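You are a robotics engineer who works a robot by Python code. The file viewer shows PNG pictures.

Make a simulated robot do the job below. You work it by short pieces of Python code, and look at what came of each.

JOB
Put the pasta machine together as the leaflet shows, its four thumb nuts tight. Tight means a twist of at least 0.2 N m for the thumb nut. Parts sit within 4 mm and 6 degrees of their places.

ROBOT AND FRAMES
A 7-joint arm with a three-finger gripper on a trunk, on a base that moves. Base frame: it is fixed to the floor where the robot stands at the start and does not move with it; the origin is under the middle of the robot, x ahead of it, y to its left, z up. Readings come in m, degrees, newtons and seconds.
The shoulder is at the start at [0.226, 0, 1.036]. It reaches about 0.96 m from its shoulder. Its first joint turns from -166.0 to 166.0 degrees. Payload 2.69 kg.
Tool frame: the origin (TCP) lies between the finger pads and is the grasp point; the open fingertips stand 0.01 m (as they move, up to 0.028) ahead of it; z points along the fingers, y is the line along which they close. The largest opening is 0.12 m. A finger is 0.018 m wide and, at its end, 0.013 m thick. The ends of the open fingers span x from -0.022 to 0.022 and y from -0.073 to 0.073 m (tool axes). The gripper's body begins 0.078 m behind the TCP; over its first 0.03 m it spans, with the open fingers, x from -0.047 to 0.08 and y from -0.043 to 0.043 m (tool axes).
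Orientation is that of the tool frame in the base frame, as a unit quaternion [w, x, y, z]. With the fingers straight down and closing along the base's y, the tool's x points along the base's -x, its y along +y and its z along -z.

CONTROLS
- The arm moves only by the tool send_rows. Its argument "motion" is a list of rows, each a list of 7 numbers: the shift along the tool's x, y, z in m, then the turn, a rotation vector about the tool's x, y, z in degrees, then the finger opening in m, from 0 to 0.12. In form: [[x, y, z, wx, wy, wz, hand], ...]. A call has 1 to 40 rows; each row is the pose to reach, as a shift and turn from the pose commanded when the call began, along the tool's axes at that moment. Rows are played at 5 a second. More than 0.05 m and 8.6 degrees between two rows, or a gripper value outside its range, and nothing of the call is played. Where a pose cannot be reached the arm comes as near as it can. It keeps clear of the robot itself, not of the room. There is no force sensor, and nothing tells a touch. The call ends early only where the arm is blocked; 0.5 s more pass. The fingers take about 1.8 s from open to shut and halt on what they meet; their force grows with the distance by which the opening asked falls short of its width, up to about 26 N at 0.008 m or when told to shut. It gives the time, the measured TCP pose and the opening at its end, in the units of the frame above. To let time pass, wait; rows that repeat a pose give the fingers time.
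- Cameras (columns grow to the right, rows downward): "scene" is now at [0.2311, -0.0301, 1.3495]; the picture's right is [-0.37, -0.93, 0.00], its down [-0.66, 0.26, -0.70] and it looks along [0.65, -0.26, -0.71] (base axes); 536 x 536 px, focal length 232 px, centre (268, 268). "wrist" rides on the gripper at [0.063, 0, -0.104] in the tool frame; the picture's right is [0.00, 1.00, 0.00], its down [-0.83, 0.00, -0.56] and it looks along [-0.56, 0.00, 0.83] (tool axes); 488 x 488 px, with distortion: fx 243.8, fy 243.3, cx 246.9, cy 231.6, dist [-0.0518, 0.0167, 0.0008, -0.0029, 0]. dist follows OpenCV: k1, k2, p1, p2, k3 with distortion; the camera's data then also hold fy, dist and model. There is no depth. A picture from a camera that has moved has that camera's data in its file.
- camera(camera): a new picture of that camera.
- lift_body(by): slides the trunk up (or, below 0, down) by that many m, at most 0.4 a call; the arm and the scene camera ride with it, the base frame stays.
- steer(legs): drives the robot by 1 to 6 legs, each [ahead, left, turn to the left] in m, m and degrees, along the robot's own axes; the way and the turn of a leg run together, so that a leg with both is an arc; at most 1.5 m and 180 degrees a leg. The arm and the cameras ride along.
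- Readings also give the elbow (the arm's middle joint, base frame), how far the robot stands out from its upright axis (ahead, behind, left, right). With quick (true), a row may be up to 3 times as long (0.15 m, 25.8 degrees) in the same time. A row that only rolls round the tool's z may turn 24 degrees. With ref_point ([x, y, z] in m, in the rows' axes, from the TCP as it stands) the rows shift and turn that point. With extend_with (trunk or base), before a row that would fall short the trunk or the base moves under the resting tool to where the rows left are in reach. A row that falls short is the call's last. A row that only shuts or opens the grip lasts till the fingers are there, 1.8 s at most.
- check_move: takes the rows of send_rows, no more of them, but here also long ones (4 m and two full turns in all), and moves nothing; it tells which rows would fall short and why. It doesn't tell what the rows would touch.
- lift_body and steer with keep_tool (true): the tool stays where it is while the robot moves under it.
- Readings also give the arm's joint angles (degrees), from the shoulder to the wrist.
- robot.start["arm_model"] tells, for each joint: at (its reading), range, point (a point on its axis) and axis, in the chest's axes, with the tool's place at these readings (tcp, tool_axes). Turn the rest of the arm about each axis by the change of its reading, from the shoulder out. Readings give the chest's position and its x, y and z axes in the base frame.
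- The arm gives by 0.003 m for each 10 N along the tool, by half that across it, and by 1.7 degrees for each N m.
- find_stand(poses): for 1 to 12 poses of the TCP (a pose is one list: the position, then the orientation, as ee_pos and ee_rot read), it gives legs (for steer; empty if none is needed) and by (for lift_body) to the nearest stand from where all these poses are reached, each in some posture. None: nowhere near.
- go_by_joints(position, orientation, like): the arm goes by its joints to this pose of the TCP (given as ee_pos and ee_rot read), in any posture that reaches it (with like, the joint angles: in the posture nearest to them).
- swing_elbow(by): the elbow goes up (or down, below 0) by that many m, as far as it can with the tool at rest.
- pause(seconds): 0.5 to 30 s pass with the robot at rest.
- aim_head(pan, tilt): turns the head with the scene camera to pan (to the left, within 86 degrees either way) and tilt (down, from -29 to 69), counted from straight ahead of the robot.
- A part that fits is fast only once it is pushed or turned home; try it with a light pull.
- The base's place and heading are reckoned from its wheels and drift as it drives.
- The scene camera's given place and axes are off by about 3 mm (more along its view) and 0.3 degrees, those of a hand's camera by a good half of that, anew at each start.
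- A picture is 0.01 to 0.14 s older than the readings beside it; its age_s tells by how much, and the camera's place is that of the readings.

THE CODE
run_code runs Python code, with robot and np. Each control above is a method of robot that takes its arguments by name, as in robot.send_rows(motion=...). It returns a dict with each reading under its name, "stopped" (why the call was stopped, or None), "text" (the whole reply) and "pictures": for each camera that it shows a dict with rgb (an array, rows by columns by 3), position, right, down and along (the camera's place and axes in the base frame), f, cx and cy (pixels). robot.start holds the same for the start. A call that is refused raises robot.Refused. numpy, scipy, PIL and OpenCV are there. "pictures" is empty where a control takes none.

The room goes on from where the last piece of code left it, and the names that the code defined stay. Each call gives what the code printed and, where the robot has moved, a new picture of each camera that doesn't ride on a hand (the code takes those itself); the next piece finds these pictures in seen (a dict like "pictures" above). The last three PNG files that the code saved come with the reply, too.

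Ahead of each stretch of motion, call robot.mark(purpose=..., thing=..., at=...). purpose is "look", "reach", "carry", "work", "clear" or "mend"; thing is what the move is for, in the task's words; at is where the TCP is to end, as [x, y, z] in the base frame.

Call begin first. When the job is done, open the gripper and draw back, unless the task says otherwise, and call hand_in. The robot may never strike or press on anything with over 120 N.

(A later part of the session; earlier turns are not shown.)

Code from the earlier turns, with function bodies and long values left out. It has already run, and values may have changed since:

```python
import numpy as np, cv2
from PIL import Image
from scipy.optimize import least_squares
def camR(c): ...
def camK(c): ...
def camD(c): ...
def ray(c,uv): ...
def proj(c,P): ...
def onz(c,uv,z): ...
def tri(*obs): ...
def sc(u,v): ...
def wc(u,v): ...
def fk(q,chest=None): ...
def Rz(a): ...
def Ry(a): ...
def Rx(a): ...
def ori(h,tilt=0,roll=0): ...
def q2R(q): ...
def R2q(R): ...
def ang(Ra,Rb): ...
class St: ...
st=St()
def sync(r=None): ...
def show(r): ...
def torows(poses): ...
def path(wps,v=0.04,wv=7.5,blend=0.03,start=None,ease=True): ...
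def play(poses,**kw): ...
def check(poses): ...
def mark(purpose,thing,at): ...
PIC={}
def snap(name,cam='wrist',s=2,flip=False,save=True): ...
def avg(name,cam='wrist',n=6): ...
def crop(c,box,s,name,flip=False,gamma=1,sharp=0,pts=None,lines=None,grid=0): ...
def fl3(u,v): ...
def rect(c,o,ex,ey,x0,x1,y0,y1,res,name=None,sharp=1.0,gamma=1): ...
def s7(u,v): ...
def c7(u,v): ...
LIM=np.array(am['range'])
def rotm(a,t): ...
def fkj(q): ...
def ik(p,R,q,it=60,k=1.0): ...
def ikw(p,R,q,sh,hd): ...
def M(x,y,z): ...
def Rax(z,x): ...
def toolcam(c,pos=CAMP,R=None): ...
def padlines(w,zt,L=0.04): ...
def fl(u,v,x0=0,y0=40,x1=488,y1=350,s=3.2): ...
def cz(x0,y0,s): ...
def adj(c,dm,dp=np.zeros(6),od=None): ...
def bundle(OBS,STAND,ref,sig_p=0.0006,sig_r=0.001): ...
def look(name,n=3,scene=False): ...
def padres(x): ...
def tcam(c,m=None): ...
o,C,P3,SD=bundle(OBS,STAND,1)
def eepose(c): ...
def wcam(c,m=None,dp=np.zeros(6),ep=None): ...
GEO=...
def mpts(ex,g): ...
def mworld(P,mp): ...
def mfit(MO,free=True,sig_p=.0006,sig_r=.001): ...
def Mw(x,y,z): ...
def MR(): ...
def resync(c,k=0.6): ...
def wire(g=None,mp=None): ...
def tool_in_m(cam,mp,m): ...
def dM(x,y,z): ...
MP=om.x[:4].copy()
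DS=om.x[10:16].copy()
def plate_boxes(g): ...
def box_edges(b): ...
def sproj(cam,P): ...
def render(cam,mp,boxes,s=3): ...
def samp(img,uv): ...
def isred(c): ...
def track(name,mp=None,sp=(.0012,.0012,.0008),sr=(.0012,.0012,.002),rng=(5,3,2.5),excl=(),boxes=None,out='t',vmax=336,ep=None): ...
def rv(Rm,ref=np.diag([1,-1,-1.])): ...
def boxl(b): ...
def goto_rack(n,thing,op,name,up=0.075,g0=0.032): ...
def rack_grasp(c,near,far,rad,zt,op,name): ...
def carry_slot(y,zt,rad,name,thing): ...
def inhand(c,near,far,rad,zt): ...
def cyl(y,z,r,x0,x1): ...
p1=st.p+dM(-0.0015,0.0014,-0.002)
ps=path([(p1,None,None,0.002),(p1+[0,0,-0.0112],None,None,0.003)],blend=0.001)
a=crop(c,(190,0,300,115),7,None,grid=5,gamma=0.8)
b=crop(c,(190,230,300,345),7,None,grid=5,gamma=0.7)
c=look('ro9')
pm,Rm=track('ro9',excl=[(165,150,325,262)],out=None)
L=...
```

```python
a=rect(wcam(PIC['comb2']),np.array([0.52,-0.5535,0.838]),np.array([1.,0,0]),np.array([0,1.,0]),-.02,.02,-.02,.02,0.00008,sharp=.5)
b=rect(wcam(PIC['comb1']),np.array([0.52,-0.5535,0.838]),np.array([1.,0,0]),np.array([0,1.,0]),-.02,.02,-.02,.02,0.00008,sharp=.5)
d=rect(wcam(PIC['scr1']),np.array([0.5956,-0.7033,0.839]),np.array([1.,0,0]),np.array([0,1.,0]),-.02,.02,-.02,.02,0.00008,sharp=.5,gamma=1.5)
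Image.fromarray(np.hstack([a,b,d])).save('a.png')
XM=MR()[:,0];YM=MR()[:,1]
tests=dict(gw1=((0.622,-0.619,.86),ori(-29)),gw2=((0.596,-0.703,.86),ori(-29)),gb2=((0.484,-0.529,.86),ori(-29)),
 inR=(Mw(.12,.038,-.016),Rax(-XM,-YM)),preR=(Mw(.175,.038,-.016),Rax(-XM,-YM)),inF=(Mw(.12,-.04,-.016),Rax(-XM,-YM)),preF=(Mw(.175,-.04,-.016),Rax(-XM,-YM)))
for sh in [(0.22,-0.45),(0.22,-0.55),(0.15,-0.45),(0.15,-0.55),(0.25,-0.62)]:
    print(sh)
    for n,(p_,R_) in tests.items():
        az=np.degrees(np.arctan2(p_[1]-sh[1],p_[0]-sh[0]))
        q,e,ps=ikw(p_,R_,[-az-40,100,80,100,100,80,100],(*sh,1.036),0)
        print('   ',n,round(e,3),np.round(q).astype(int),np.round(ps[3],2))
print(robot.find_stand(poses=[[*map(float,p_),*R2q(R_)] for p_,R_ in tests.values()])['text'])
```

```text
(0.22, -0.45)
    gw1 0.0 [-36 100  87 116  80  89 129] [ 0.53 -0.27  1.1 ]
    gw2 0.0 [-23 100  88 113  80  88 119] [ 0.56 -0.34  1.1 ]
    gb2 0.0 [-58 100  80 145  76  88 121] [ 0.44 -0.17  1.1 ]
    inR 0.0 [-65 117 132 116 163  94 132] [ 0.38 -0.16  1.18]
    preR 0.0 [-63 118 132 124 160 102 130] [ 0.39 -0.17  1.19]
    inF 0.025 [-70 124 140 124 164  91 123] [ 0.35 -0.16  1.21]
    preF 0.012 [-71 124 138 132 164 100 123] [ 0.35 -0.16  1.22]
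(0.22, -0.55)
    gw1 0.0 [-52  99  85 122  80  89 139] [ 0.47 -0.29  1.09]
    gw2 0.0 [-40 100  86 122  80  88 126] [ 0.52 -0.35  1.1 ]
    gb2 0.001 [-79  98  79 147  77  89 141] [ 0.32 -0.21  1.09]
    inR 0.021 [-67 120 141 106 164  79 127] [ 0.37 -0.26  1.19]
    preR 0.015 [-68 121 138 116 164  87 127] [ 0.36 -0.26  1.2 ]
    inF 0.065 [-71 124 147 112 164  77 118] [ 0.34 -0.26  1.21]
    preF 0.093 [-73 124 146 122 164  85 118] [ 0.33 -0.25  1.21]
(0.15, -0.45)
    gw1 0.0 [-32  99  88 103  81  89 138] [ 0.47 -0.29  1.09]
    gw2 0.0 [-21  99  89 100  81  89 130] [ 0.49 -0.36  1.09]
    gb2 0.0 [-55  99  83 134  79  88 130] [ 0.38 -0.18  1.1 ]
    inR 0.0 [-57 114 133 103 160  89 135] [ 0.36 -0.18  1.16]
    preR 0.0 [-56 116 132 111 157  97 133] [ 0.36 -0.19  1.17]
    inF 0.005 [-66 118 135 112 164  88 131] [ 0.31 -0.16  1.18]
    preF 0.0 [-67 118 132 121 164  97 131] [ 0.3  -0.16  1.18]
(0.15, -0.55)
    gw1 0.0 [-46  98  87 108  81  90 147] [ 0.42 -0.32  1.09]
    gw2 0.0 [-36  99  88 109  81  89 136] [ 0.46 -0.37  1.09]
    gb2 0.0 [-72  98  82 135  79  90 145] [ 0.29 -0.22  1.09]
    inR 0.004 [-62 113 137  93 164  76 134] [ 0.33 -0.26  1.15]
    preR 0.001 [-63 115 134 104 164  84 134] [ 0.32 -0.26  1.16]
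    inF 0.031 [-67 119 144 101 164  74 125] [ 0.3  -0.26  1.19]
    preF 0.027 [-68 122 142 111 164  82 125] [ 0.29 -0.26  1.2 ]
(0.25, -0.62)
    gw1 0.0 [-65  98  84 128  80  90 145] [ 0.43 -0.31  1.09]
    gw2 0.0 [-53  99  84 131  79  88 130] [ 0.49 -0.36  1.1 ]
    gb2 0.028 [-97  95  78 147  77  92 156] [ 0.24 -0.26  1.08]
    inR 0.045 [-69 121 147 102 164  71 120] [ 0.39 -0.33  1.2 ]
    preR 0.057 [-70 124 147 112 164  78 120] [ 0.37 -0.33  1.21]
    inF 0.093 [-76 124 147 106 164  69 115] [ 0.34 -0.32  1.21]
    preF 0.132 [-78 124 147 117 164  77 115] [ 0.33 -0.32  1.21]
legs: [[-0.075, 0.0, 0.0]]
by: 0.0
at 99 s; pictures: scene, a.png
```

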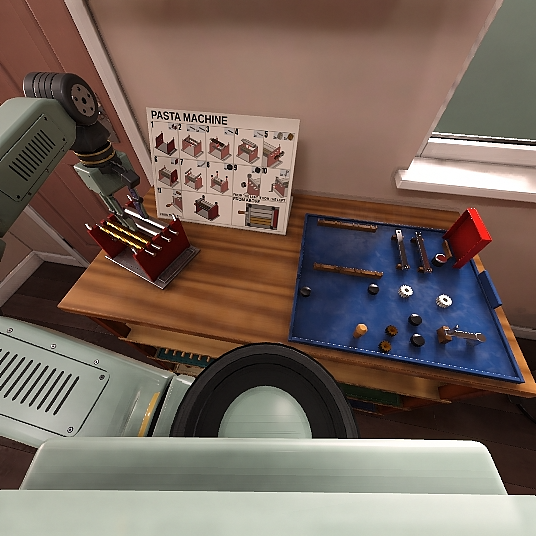

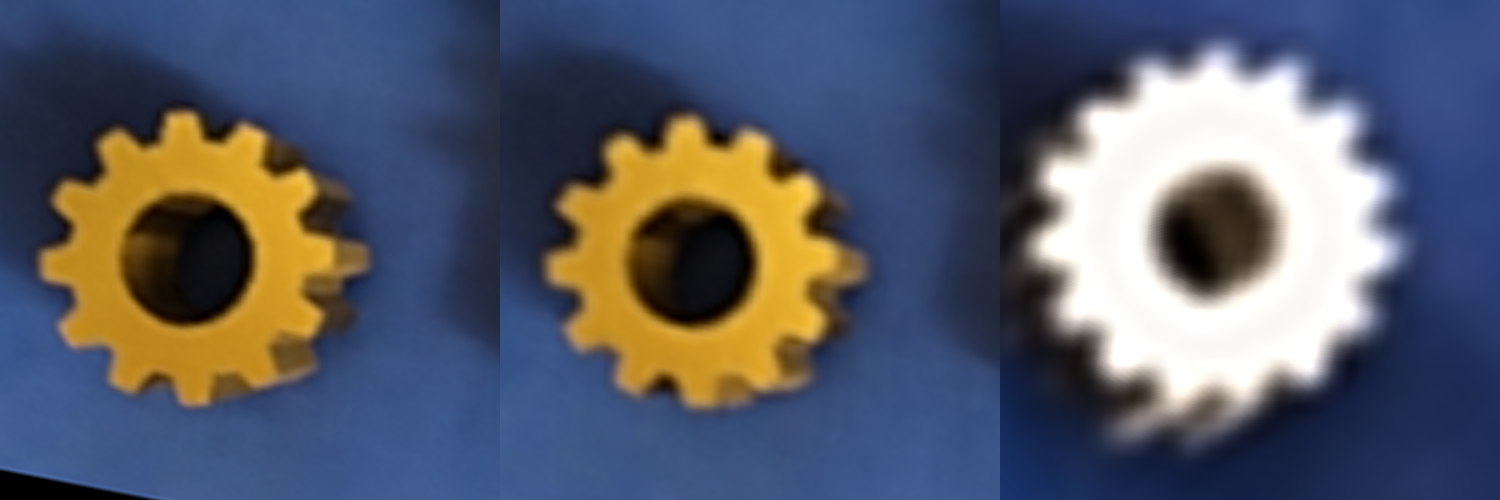

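```python
def margin(q): return float(np.min(np.minimum(q-LIM[:,0],LIM[:,1]-q)[[1,2,3,4,5]]))
out=[]
for z in(1.036,0.98,0.93):
  for x in(0.08,0.14,0.20):
    for y in(-0.30,-0.38,-0.46,-0.54):
        ms=[];qs=[]
        for n in('gw2','gb2','inR','preF'):
            p_,R_=tests[n];az=np.degrees(np.arctan2(p_[1]-y,p_[0]-x))
            q,e,ps=ikw(p_,R_,[-az-40,100,90,100,110,80,120],(x,y,z),0);ms.append(margin(q) if e<0.002 else -99);qs.append(np.round(q).astype(int).tolist())
        out.append((min(ms),x,y,z,np.round(ms).tolist(),qs[0],qs[2],qs[3]))
for o_ in sorted(out,reverse=True)[:14]: print(o_)
```

```text
(8.126800054850264, 0.08, -0.38, 1.036, [24.0, 25.0, 11.0, 8.0], [-6, 98, 92, 76, 82, 91, 139], [-44, 111, 134, 92, 153, 91, 139], [-52, 116, 132, 113, 155, 100, 133])
(6.872095585416815, 0.08, -0.3, 1.036, [24.0, 24.0, 13.0, 7.0], [8, 98, 93, 61, 82, 91, 141], [-36, 111, 133, 95, 148, 99, 138], [-42, 117, 132, 115, 146, 108, 129])
(5.777490934707814, 0.14, -0.38, 1.036, [25.0, 19.0, 9.0, 6.0], [-10, 99, 91, 89, 81, 90, 129], [-50, 114, 133, 105, 155, 96, 135], [-58, 118, 132, 124, 156, 105, 129])
(4.65894564135337, 0.08, -0.46, 0.98, [21.0, 21.0, 9.0, 5.0], [-18, 103, 87, 84, 78, 94, 142], [-53, 114, 129, 89, 155, 81, 144], [-65, 119, 124, 110, 159, 90, 141])
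(4.624745457372441, 0.08, -0.38, 0.98, [20.0, 21.0, 9.0, 5.0], [-5, 103, 89, 73, 78, 95, 140], [-47, 115, 128, 95, 151, 90, 144], [-58, 119, 123, 115, 153, 100, 139])
(3.721871074447975, 0.2, -0.38, 1.036, [24.0, 9.0, 7.0, 4.0], [-12, 100, 89, 101, 80, 89, 120], [-56, 117, 132, 117, 156, 101, 131], [-63, 120, 133, 134, 158, 109, 125])
(3.6030016328660253, 0.08, -0.3, 0.98, [19.0, 21.0, 8.0, 4.0], [9, 102, 91, 58, 79, 96, 142], [-40, 116, 128, 97, 146, 98, 143], [-48, 120, 124, 117, 146, 108, 136])
(3.5168595731679773, 0.08, -0.46, 0.93, [17.0, 17.0, 6.0, 4.0], [-17, 106, 84, 81, 75, 98, 143], [-55, 118, 124, 90, 154, 80, 150], [-70, 120, 116, 111, 158, 88, 147])
(3.0164916639278374, 0.08, -0.46, 1.036, [25.0, 25.0, 7.0, 3.0], [-18, 99, 90, 86, 81, 90, 141], [-50, 110, 135, 87, 157, 82, 139], [-60, 115, 133, 108, 161, 91, 134])
(2.9333027259114317, 0.14, -0.38, 0.98, [21.0, 21.0, 6.0, 3.0], [-9, 103, 87, 87, 77, 94, 130], [-55, 118, 125, 108, 153, 96, 141], [-65, 121, 121, 126, 155, 104, 137])
(2.7587480456768674, 0.14, -0.46, 0.93, [17.0, 18.0, 4.0, 3.0], [-21, 107, 81, 94, 73, 98, 134], [-65, 120, 119, 103, 156, 85, 148], [-79, 121, 112, 122, 160, 91, 147])
(2.6705379620489396, 0.08, -0.38, 0.93, [16.0, 18.0, 5.0, 3.0], [-4, 106, 87, 70, 76, 99, 142], [-50, 119, 122, 95, 150, 89, 149], [-63, 121, 115, 116, 152, 99, 146])
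(2.634840822450059, 0.08, -0.54, 0.93, [16.0, 16.0, 8.0, 3.0], [-29, 106, 82, 88, 74, 99, 147], [-58, 116, 127, 82, 156, 69, 150], [-74, 120, 119, 103, 161, 77, 147])
(2.053363859065257, 0.14, -0.3, 1.036, [25.0, 24.0, 9.0, 2.0], [3, 99, 92, 76, 81, 90, 130], [-41, 115, 132, 108, 148, 104, 133], [-46, 119, 133, 126, 145, 113, 124])
at 99 s; pictures: none, as the robot has not moved
```

```python
mark('clear','roller',st.p+[0,0,0.09])
r=play(path([(st.p+[0,0,0.09],None,0.04)],v=0.04))
c=look('top1');pm,Rm=track('top1',excl=[(150,150,335,262)])
mark('look','floor beside the robot',st.p)
r=robot.aim_head(pan=-85,tilt=62);show(r)
```

```text
t 100.9 stopped None pos [0.7545 0.0525 1.0519] err mm [-1.9  1.3 -0.4] rot err [-0.26 -0.02  0.07] w 0.0397 q [-79.9, 110.3, 75.3, 79.1, 71.7, 107.4, 114.2] elbow [0.4126, 0.0468, 1.1657]
top1 cam-in-cmd [ 1.8 -0.5  3.1] [ 2.8  3.1 -8.8] cam-in-read [ 2.4 -3.   3. ] [ 0.4 -0.7 -7.5]
top1 edges 320 inl 253 med 0.2 bias 0.07 dx [-0.3  0.  -0.2  0.3 -0.1 -1.6] sd [0.2 0.2 0.7 1.1 1.1 0.9] 
  tool in frame [ -0.07  11.45 117.37]
t 102.9 stopped None pos [0.7545 0.0524 1.0523] err mm [-1.9  1.2  0. ] rot err [-0.26 -0.02  0.07] w 0.0397 q [-79.9, 110.4, 75.3, 79.0, 71.7, 107.4, 114.2] elbow [0.4132, 0.0461, 1.1695]
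at 103 s; pictures: scene, t.png
```

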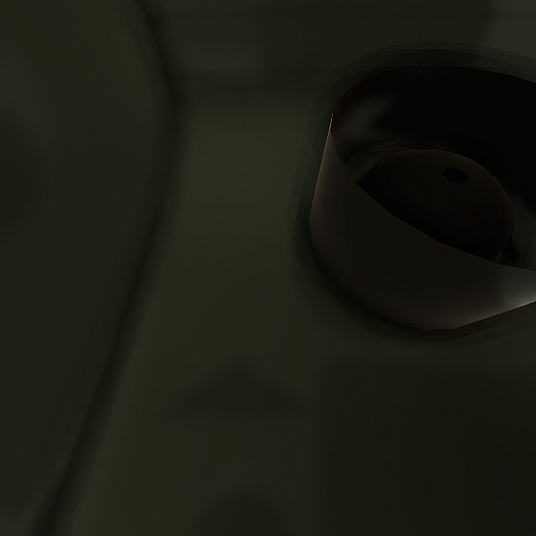

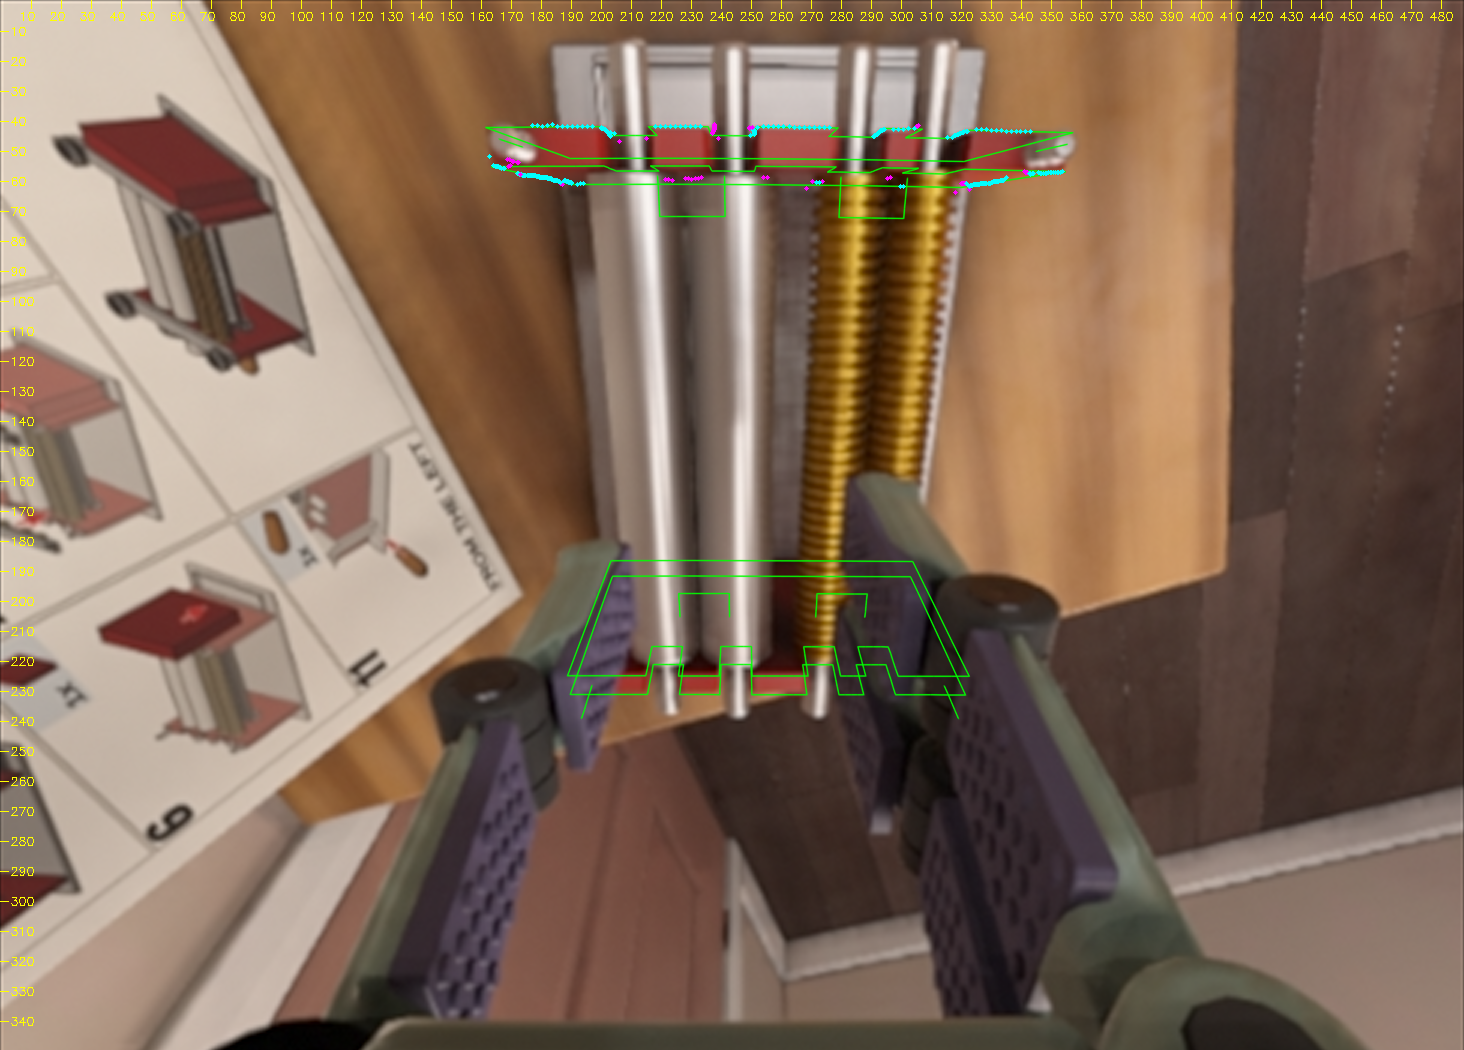

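```python
r=robot.aim_head(pan=8,tilt=48)
mark('reach','brass gear',[0.484,-0.529,0.86])
r=robot.steer(legs=[[-0.13,-0.15,0]]);print(r['text']);st.last=r;sync(r)
s=avg('sB','scene',n=3)
crop(adj(s,DS),(70,150,230,290),9,'a',grid=10,gamma=0.8,lines=wire())
```

```text
time: 107.0
ee_pos: [0.6311, -0.0927, 1.0525]
ee_rot: [-0.001, -0.511, 0.86, -0.002]
gripper_width: 0.0397
joint angles: [-79.8, 110.4, 75.3, 79.0, 71.7, 107.4, 114.2]
elbow: [0.2862, -0.1021, 1.1714]
trunk travel left (down, up): [-0.612, 0.001]
robot x, y, heading: [-0.0306, -0.4275, 0.3]
stands out: [0.71, 0.306, 0.404, 0.306]
chest position: [0.0971, -0.4236, 1.0353]
chest axes: [[1.0, 0.0051, 0.0001], [-0.0051, 1.0, 0.0002], [-0.0001, -0.0002, 1.0]]
head pan, tilt: [8.0, 47.9]
at 107 s; pictures: scene, a.png
```

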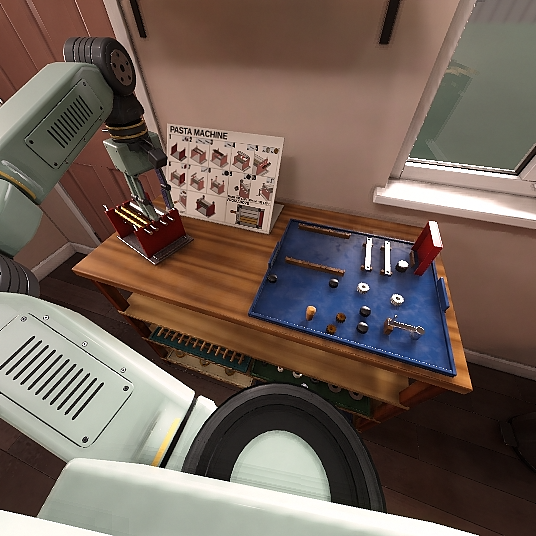

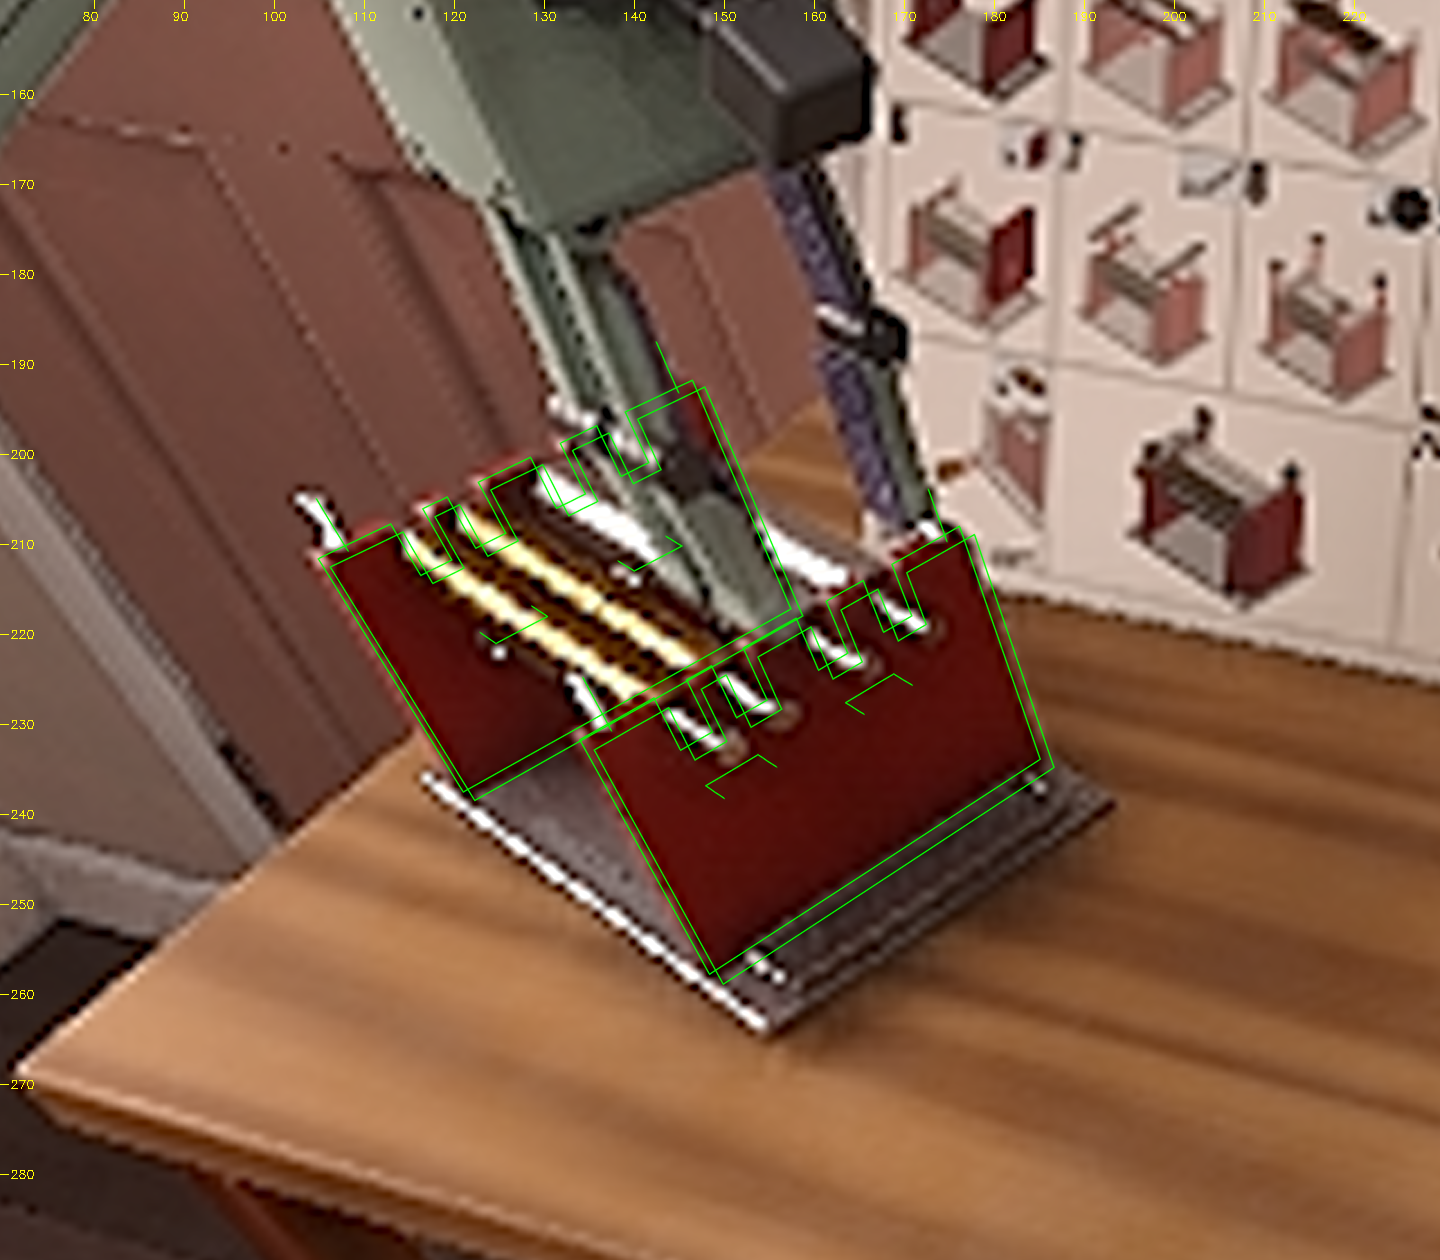

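```python
def relocate(name,rng=(12,9,6,4,2.5),**kw):
    global MP
    old=MP.copy();pm,Rm=track(name,sp=(.02,.02,.001),sr=(.0012,.0012,.015),rng=rng,**kw)
    p,R=eepose(PIC[name]);Q=R@Rm.T;yaw=np.arctan2(Q[1,0],Q[0,0]);o_=p-Rz(np.degrees(yaw))@pm
    MP=np.array([o_[0],o_[1],MP[2],yaw]);print('MP',MP[:3],np.degrees(yaw),'shift',(MP-old)*1000,'dz',(o_[2]-MP[2])*1000)
MPA=MP.copy()
c=look('relB');relocate('relB',excl=[(150,150,335,262)])
def tray(P):
    "stand-A coordinates -> present base frame, through the frame's pose"
    return mworld((np.array(P,float)-MPA[:3])@Rz(np.degrees(MPA[3])),MP)[0]
print(tray([0.4836,-0.5286,0.838]),tray([0.52,-0.5535,0.838]))
SB=adj(PIC['sB'],DS);crop(SB,(280,260,420,360),9,'a',grid=10,gamma=0.8,pts=[tray(P3[k]) for k in('gb1','gb2','gw1','gw2')])
```

```text
relB cam-in-cmd [1.3 0.3 1.3] [ 1.5 -3.  -2.7] cam-in-read [1.3 0.3 1.3] [ 1.5 -3.  -2.7]
relB edges 445 inl 291 med 0.55 bias -0.31 dx [ -7.5  -2.5  -0.3   0.6   1.1 -16.8] sd [1.7 1.7 0.7 1.2 1.1 8. ] 
  tool in frame [191.68 -33.21 118.72]
MP [0.7491 0.061  0.933 ] -117.87292115209135 shift [ 4.9061  4.4936  0.     16.7866] dz 0.2573770466716141
[ 0.4984 -0.5284  0.838 ] [ 0.5352 -0.5527  0.838 ]
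at 107 s; pictures: t.png, a.png
```

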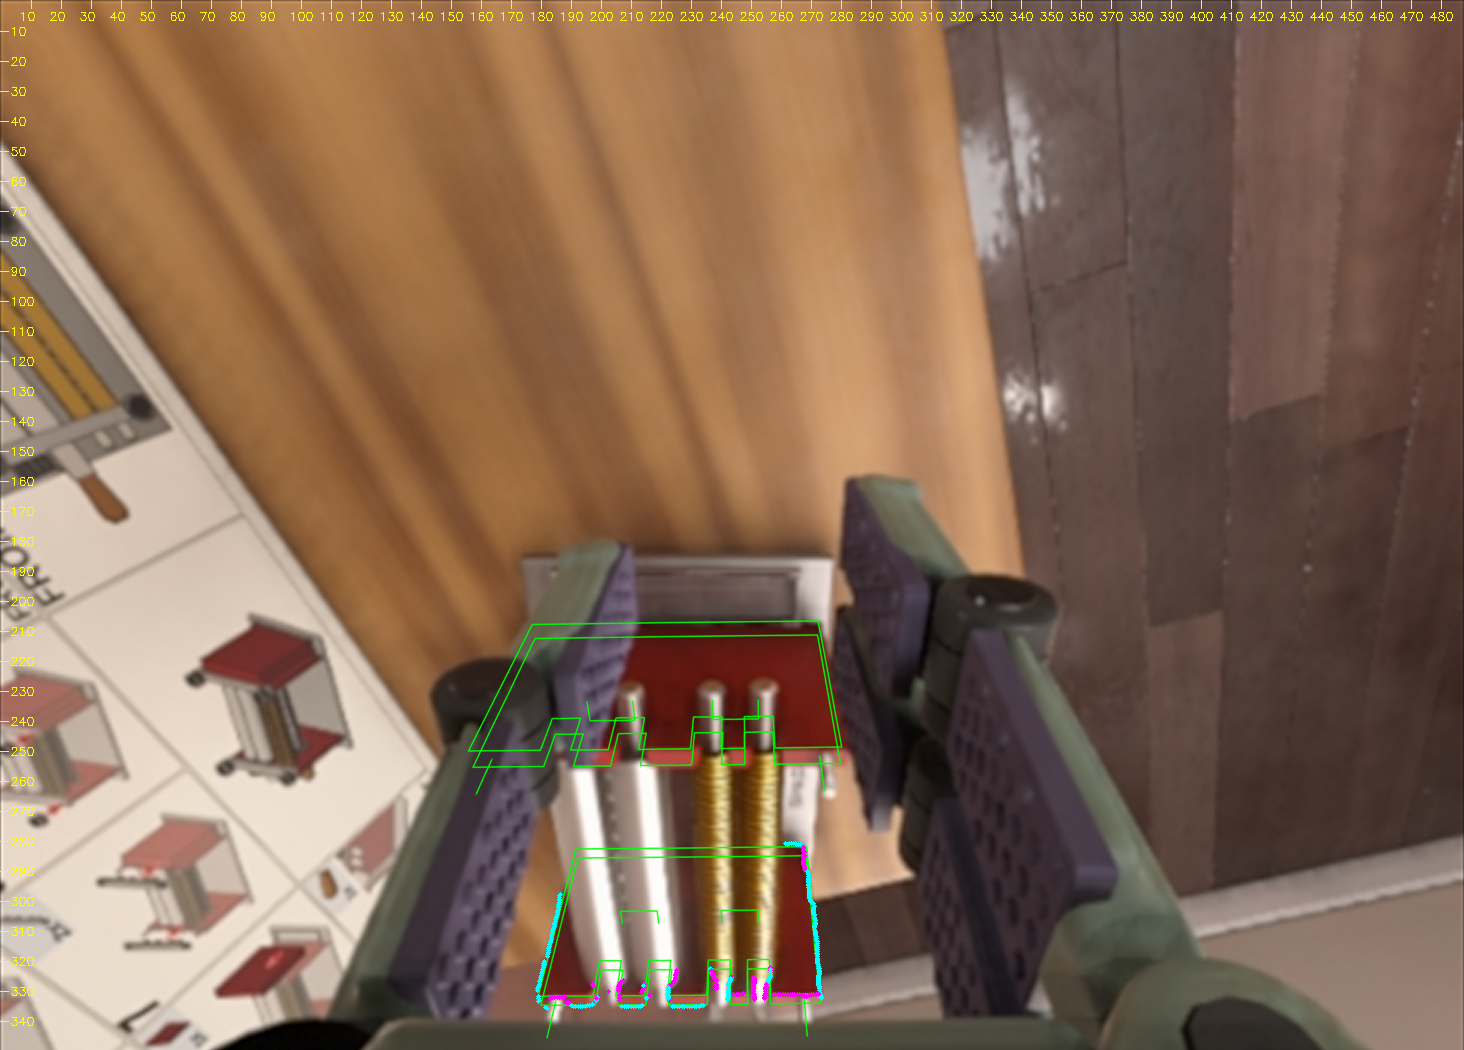

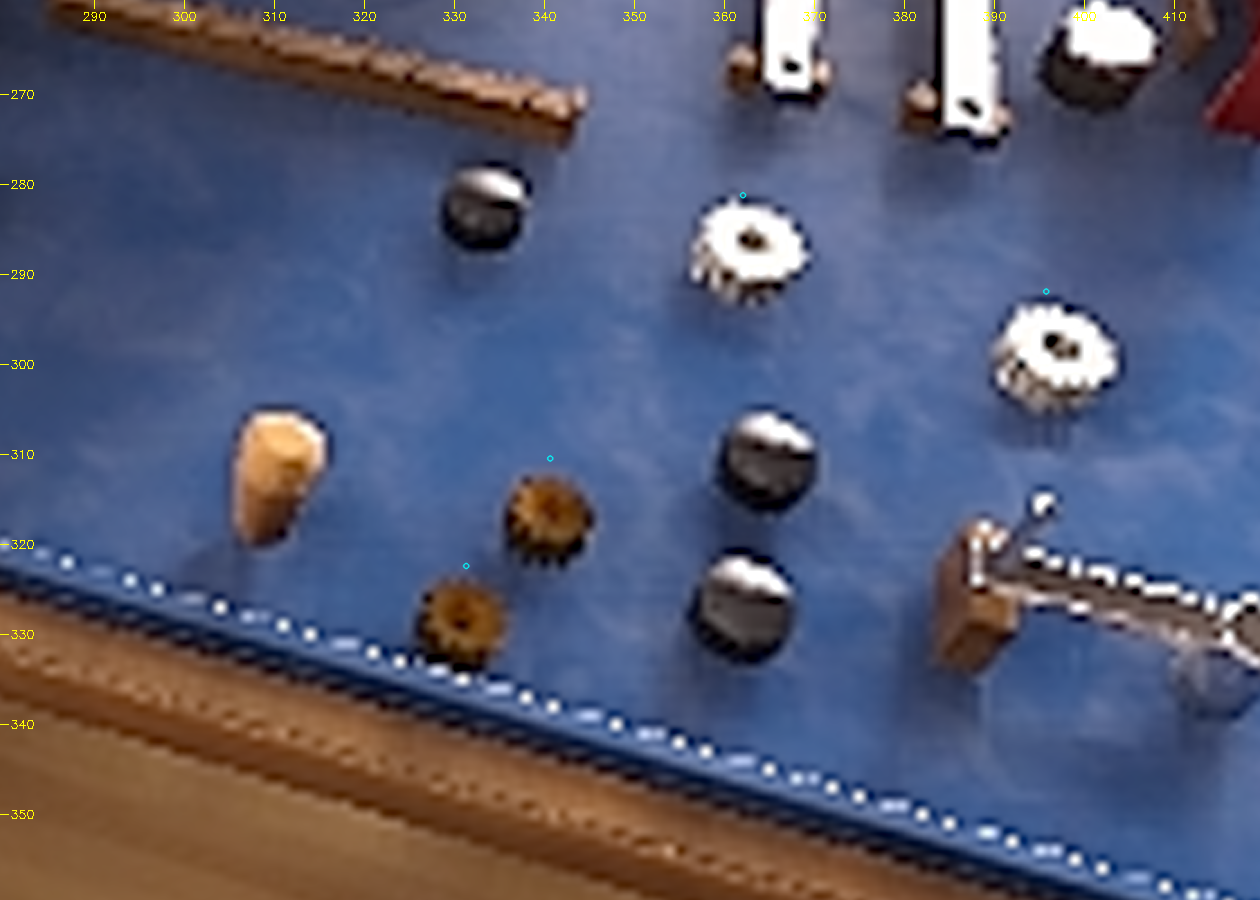

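```python
MP=MPA.copy()
def relocate(name,rng=(8,6,4,2.5),syaw=.003,**kw):
    global MP
    old=MP.copy();pm,Rm=track(name,sp=(.02,.02,.001),sr=(.0012,.0012,syaw),rng=rng,**kw)
    p,R=eepose(PIC[name]);Q=R@Rm.T;yaw=np.arctan2(Q[1,0],Q[0,0]);o_=p-Rz(np.degrees(yaw))@pm
    MP=np.array([o_[0],o_[1],MP[2],yaw]);print('MP',MP[:3],np.degrees(yaw),'shift',(MP-old)*1000,'dz',(o_[2]-MP[2])*1000)
relocate('relB',excl=[(140,150,216,262),(279,150,360,262)],vmax=328)
GE={k:onz(SB,uv,0.838) for k,uv in dict(gb1=(340.5,316.3),gb2=(330.8,328.5),gw1=(363,286),gw2=(397.3,297.7)).items()}
for k in GE: print(k,GE[k],tray(P3[k]))
SH=np.array(st.last['chest position'])+[0.1,0,0]
pre=np.r_[GE['gb1'][:2],0.93]
q,e,ps=ikw(pre,ori(-29),[-50,100,85,130,-100,-88,-50],SH,0);print(q,e)
q0=np.array(st.last['joint angles'])
for u in np.linspace(0,1,9):
    pp,RR,pj,_=fkj(q0+(q-q0)*u);print(np.round(pp+SH-[0.1,0,0],3),np.round(RR[:,2],2))
```

```text
relB edges 512 inl 336 med 0.56 bias -0.52 dx [-6.1 -4.8  1.1  1.5  0.8 -7.4] sd [0.3 0.5 0.7 1.1 1.1 1.1] 
  tool in frame [193.02 -30.85 120.09]
MP [0.7491 0.0622 0.933 ] -118.41040670746324 shift [4.9061 5.6802 0.     7.4058] dz -1.1074524984457934
gb1 [ 0.5177 -0.5511  0.838 ] [ 0.5293 -0.5493  0.8376]
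gb2 [ 0.4809 -0.5264  0.838 ] [ 0.4925 -0.5248  0.837 ]
gw1 [ 0.6224 -0.6174  0.838 ] [ 0.632  -0.6141  0.8392]
gw2 [ 0.596  -0.7019  0.838 ] [ 0.6065 -0.6985  0.8396]
[ -46.4478  103.9707   73.4518  129.9091 -111.2978  -93.2824  -57.11  ] 3.5029404404640263e-16
[ 0.632 -0.096  1.052] [ 0. -0. -1.]
[ 0.717 -0.271  1.073] [ 0.27 -0.46 -0.85]
[ 0.748 -0.424  1.15 ] [ 0.36 -0.82 -0.46]
[ 0.765 -0.512  1.234] [ 0.43 -0.9  -0.03]
[ 0.792 -0.548  1.267] [ 0.6  -0.78  0.17]
[ 0.813 -0.57   1.217] [ 0.78 -0.63  0.03]
[ 0.779 -0.594  1.104] [ 0.77 -0.51 -0.39]
[ 0.669 -0.598  0.987] [ 0.46 -0.34 -0.82]
[ 0.518 -0.551  0.93 ] [ 0. -0. -1.]
at 107 s; pictures: t.png
```

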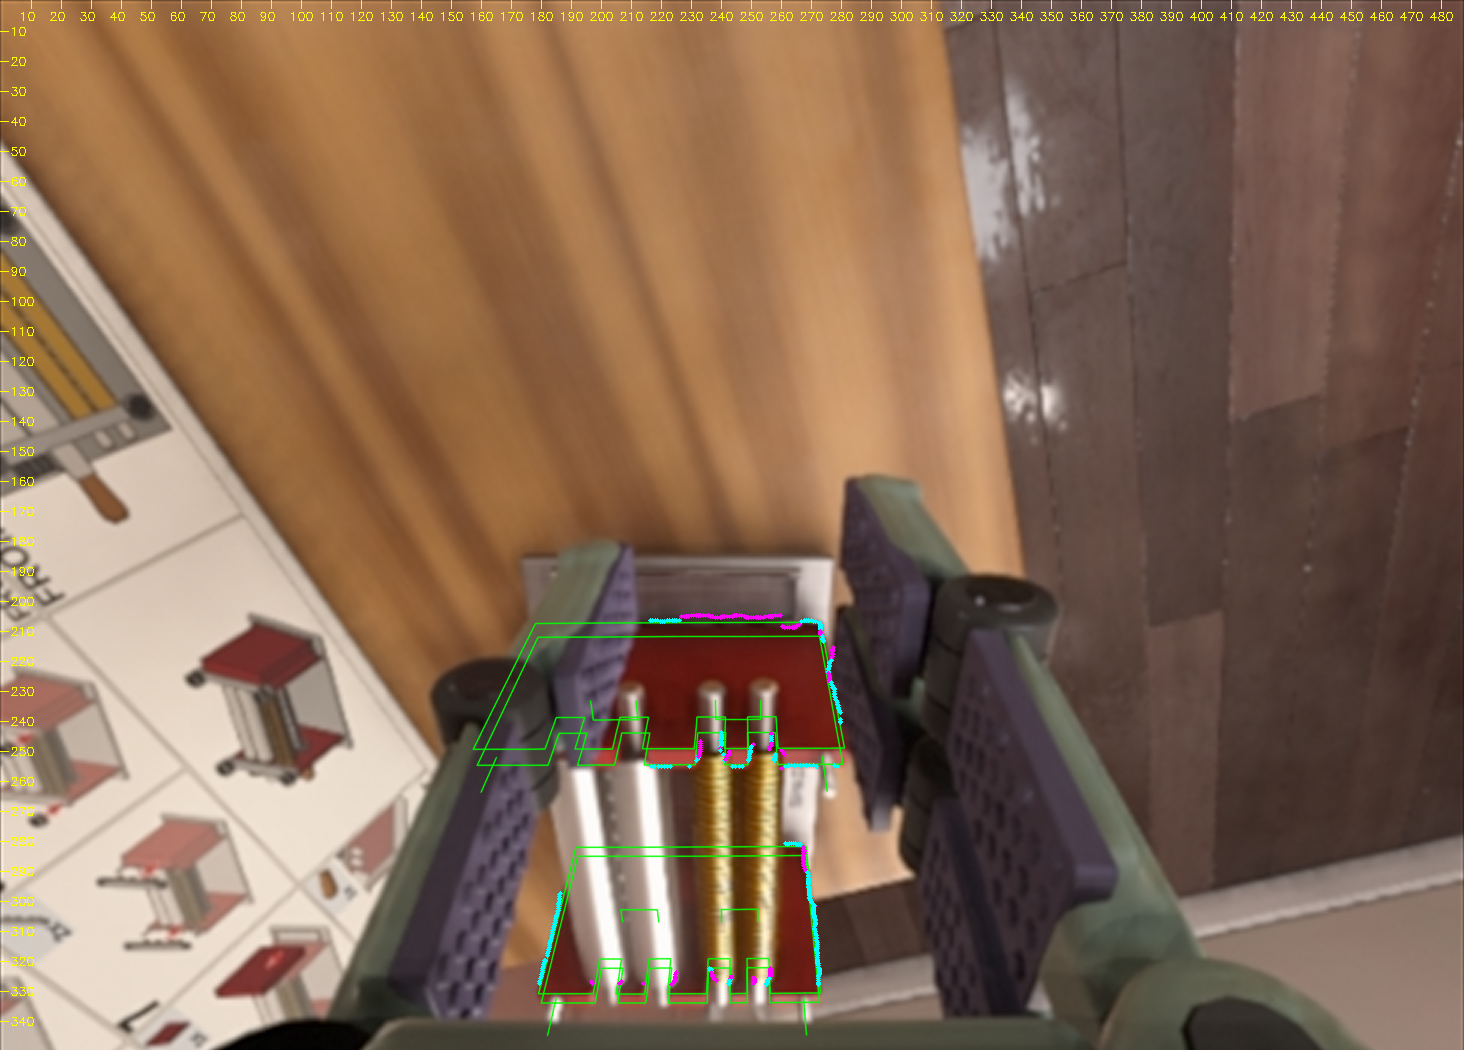

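```python
pre=np.r_[GE['gb1'][:2],0.95];Rg=ori(-29)
q,e,ps=ikw(pre,Rg,[-50,100,85,130,-100,-88,-50],SH,0)
mark('reach','brass gear',np.r_[pre[:2],0.86])
try:
    r=robot.go_by_joints(position=pre.tolist(),orientation=R2q(Rg),like=q.tolist());st.p=pre.copy();st.R=Rg.copy();show(r)
    c=look('gb1a');crop(c,(60,0,430,350),3.5,'a',grid=10,gamma=0.8)
except robot.Refused as e: print('refused',e)
```

```text
t 112.3 stopped None pos [ 0.5159 -0.5508  0.9502] err mm [-1.8  0.3  0.2] rot err [-0.22  0.06 -0.18] w 0.0397 q [-45.5, 103.1, 70.0, 128.6, -112.8, -96.7, -57.4] elbow [0.4623, -0.2003, 1.1269]
gb1a cam-in-cmd [ 1.  -1.3  0.9] [ 0.4  0.6 -0.9] cam-in-read [-0.8 -1.3  1. ] [-3.5  1.6 -4.1]
at 112 s; pictures: scene, a.png
```

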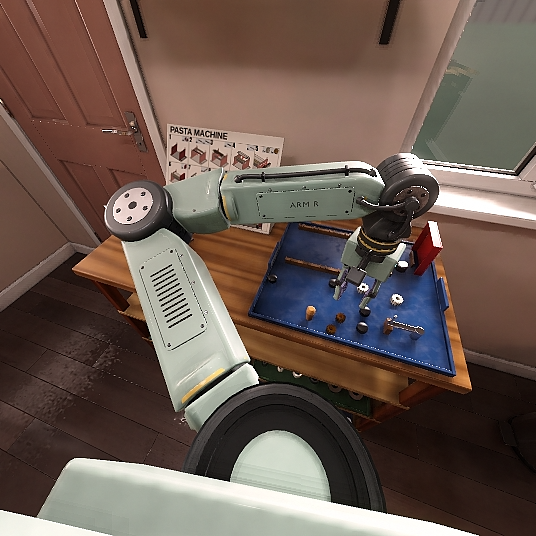

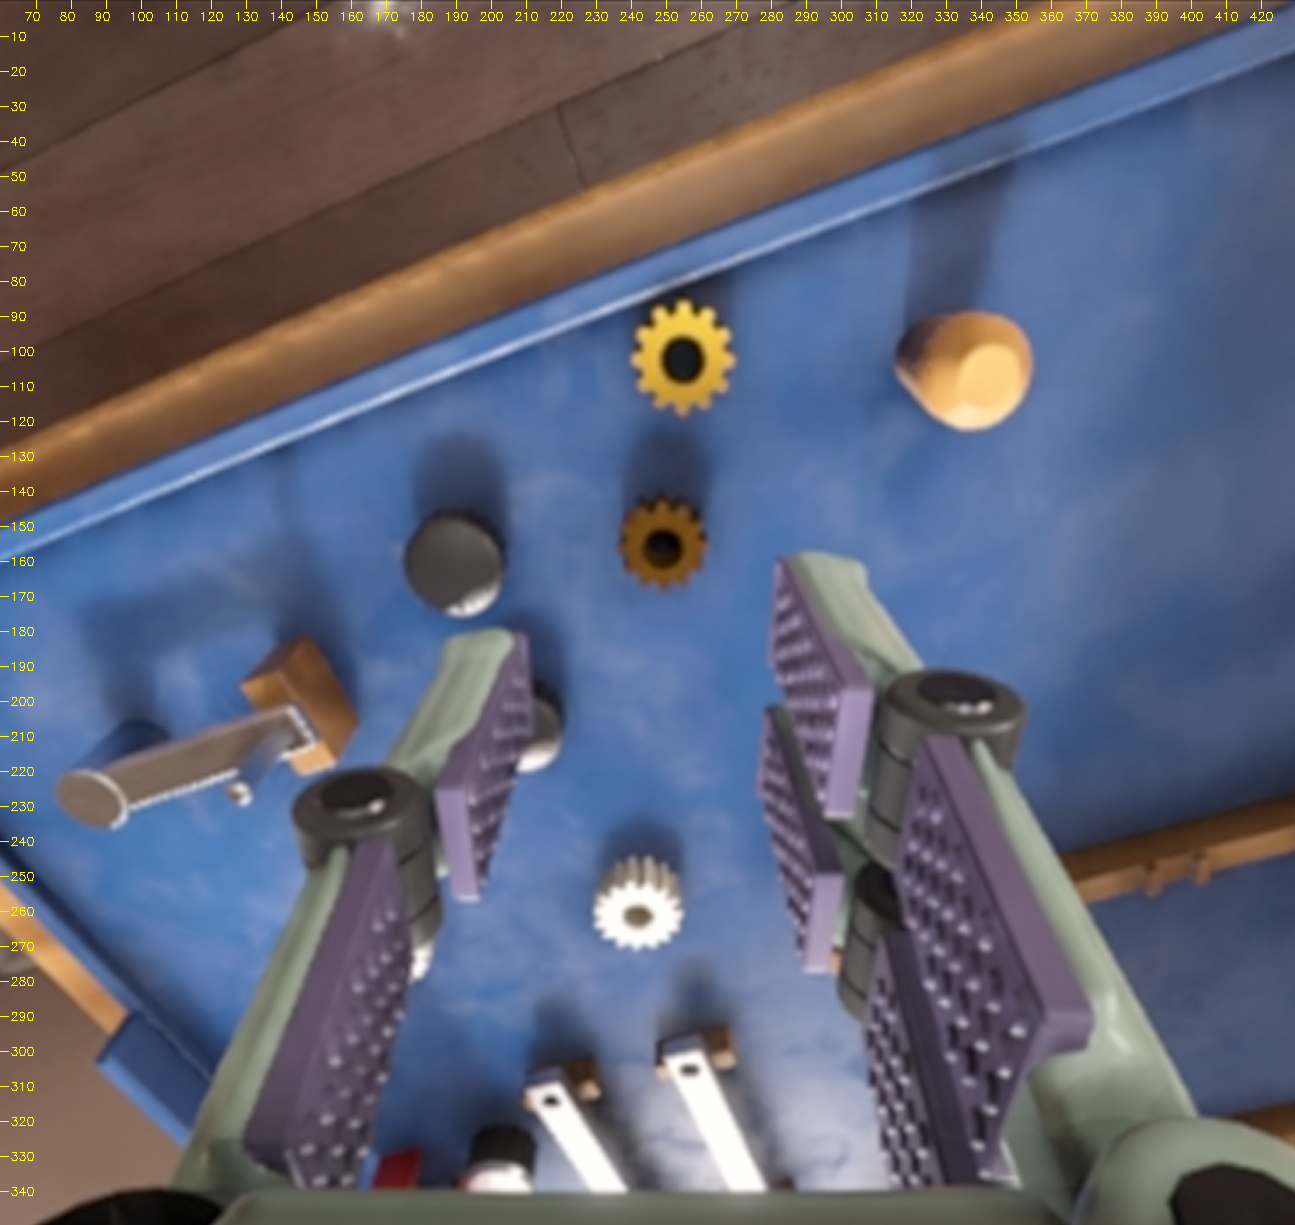

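```python
cw=wcam(c)
GE['gb1']=onz(cw,(249,155.7),0.838);GE['gb2']=onz(cw,(255,102.3),0.838);GE['gw1']=onz(cw,(242,261.5),0.838);print(GE)
def ellfit(c,uv0,rpx,inside_dark=True,n=48,span=3.0,arc=(0,360)):
    "sub-pixel edge points of a roughly known circle/ellipse (rpx=(rx,ry))"
    img=c['f32'];a=np.radians(np.linspace(arc[0],arc[1],n,endpoint=False));D=np.c_[np.cos(a),np.sin(a)];P=np.array(uv0)+D*rpx;ts=np.arange(-span,span+.01,.2);out=[]
    for p_,d in zip(P,D):
        pr=samp(img,p_+d*ts[:,None]);g=np.linalg.norm(pr[4:]-pr[:-4],axis=1);j=g.argmax()
        if 0<j<len(g)-1:
            k=0.5*(g[j-1]-g[j+1])/(g[j-1]-2*g[j]+g[j+1]-1e-9);out.append(p_+d*(ts[j+2]+k*.2))
    return np.array(out)
def circle_on(cam,pts,z):
    Q=np.array([onz(cam,u,z)[:2] for u in pts])
    o=least_squares(lambda x:(np.linalg.norm(Q-x[:2],axis=1)-x[2])*1000,np.r_[Q.mean(0),.005],loss='cauchy',f_scale=.15,x_scale=.001);return o.x,np.median(np.abs(o.fun))
def bore(cam,P,r=0.0053,span=3.0,it=2):
    "refine a circle of radius r centred near P, in the plane z=P[2] of the camera's frame of reference"
    P=np.array(P,float)
    for i in range(it):
        a=np.linspace(0,2*np.pi,40);uv=proj(cam,P+np.c_[r*np.cos(a),r*np.sin(a),0*a]);ce=(uv.max(0)+uv.min(0))/2
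        x,m=circle_on(cam,ellfit(cam,ce,(uv.max(0)-uv.min(0))/2,span=span),P[2]);P[:2]=x[:2];r=x[2];span=2
    return P,r,m
pg=np.r_[GE['gb1'][:2],0.878]
ps=path([(pg,None,0.034)],v=0.03);r=play(ps+ps[-1:])
c=look('gb1b');cw=wcam(c);P,r_,m=bore(cw,GE['gb1'],span=4);print(P,r_,m);pe,Re=eepose(c);print(Re.T@(P-pe)*1000)
print(tri((wcam(PIC['gb1a']),(249,155.7)),(cw,proj(cw,P)[0])))
crop(cw,(180,130,320,270),8,'a',grid=10,gamma=0.7,pts=[P])
```

```text
{'gb1': array([ 0.5178, -0.5475,  0.838 ]), 'gb2': array([ 0.4828, -0.5226,  0.838 ]), 'gw1': array([ 0.621 , -0.6138,  0.838 ]), 'gw2': array([ 0.596 , -0.7019,  0.838 ])}
t 113.4 stopped None pos [ 0.5191 -0.5478  0.8784] err mm [ 1.3 -0.3  0.4] rot err [-0.05  0.25 -0.18] w 0.0345 q [-46.1, 97.6, 79.5, 132.7, -102.9, -92.4, -58.0] elbow [0.4658, -0.1905, 1.0867]
gb1b cam-in-cmd [-0.9 -0.4  0.1] [1.3 5.  0.7] cam-in-read [ 0.7 -1.2  0.7] [-1.6  1.7 -2.5]
[ 0.5204 -0.5487  0.838 ] 0.0052463336048848876 0.06473761384391802
[-2.1169 -0.2125 40.0926]
(array([ 0.5135, -0.5449,  0.8552]), [0.3, 0.3])
at 113 s; pictures: scene, a.png
```

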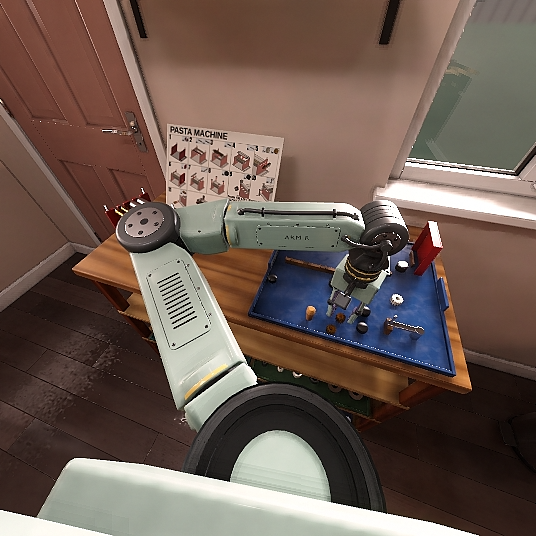

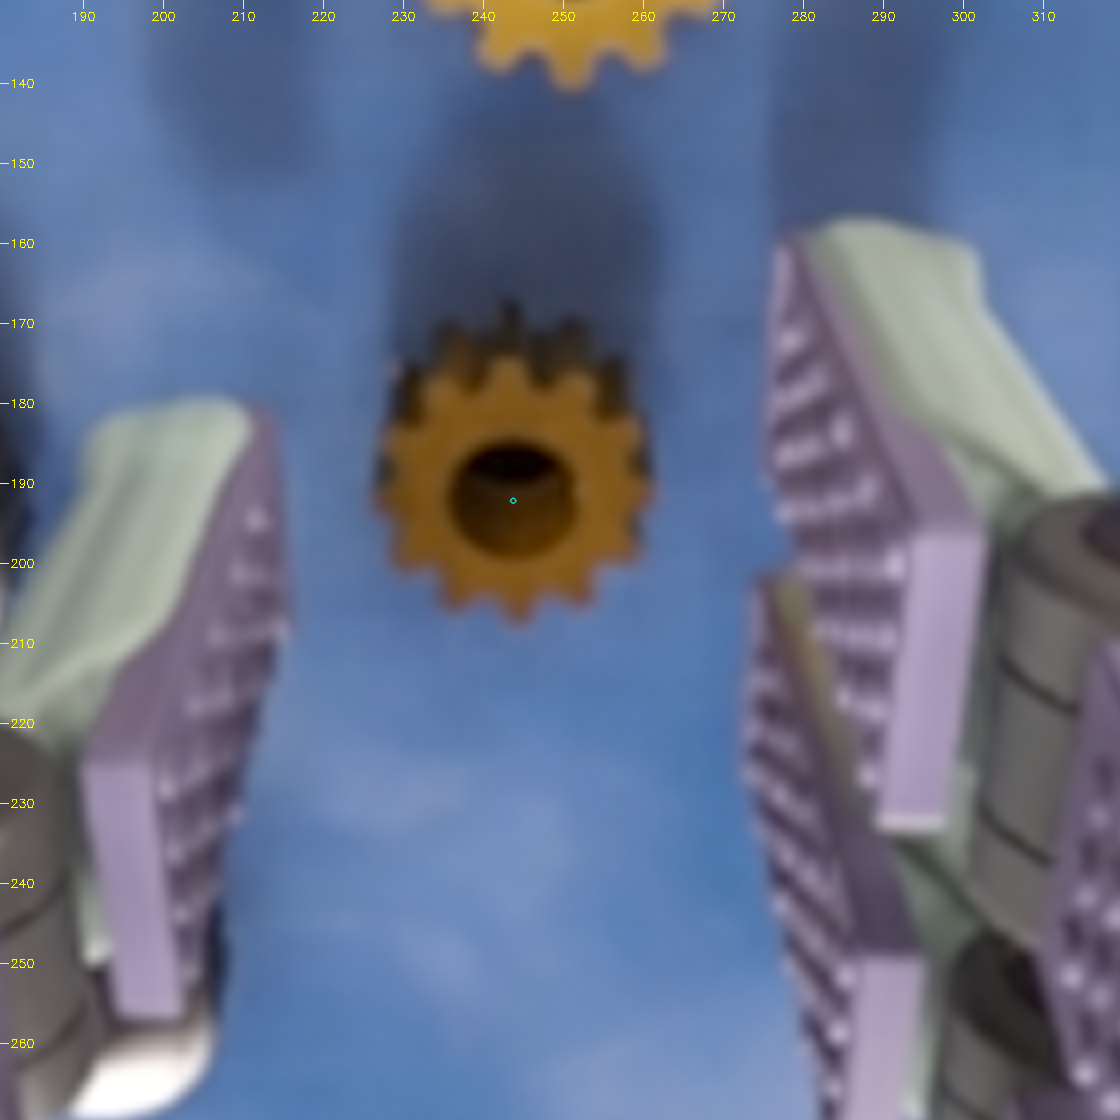

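```python
pg=st.p+st.R@np.array([-0.0024,-0.0002,0.0205])
ps=path([(st.p+st.R@np.array([-0.002,-0.0002,0.008]),None,0.032),(pg,None,0.031)],v=0.008,blend=0.004)
r=play(ps+ps[-1:]+[(pg,st.R,0.0)])
c=look('gb1c');t=tcam(c)
for z in(0.019,0.021):
    P,r_,m=bore(t,[0,0,z],span=4);print(P*1000,r_*1000,m)
crop(t,(180,130,320,270),8,'a',grid=10,gamma=0.6,pts=[P])
```

```text
t 115.2 stopped None pos [ 0.5178 -0.5496  0.8574] err mm [-2.1 -0.8 -0.1] rot err [-0.08  0.14 -0.18] w 0.0184 q [-45.8, 96.7, 83.0, 133.2, -99.9, -90.4, -58.4] elbow [0.4694, -0.1917, 1.0847]
gb1c cam-in-cmd [-0.2 -0.1  0.5] [2.5 4.9 0.6] cam-in-read [-1.5  1.2  0.5] [ 0.   3.4 -2.6]
[-0.8295  0.7615 19.    ] 5.301821322735766 0.1003545909571274
[-1.8817  0.7624 21.    ] 5.391189857197898 0.11964713282919043
at 115 s; pictures: scene, a.png
```

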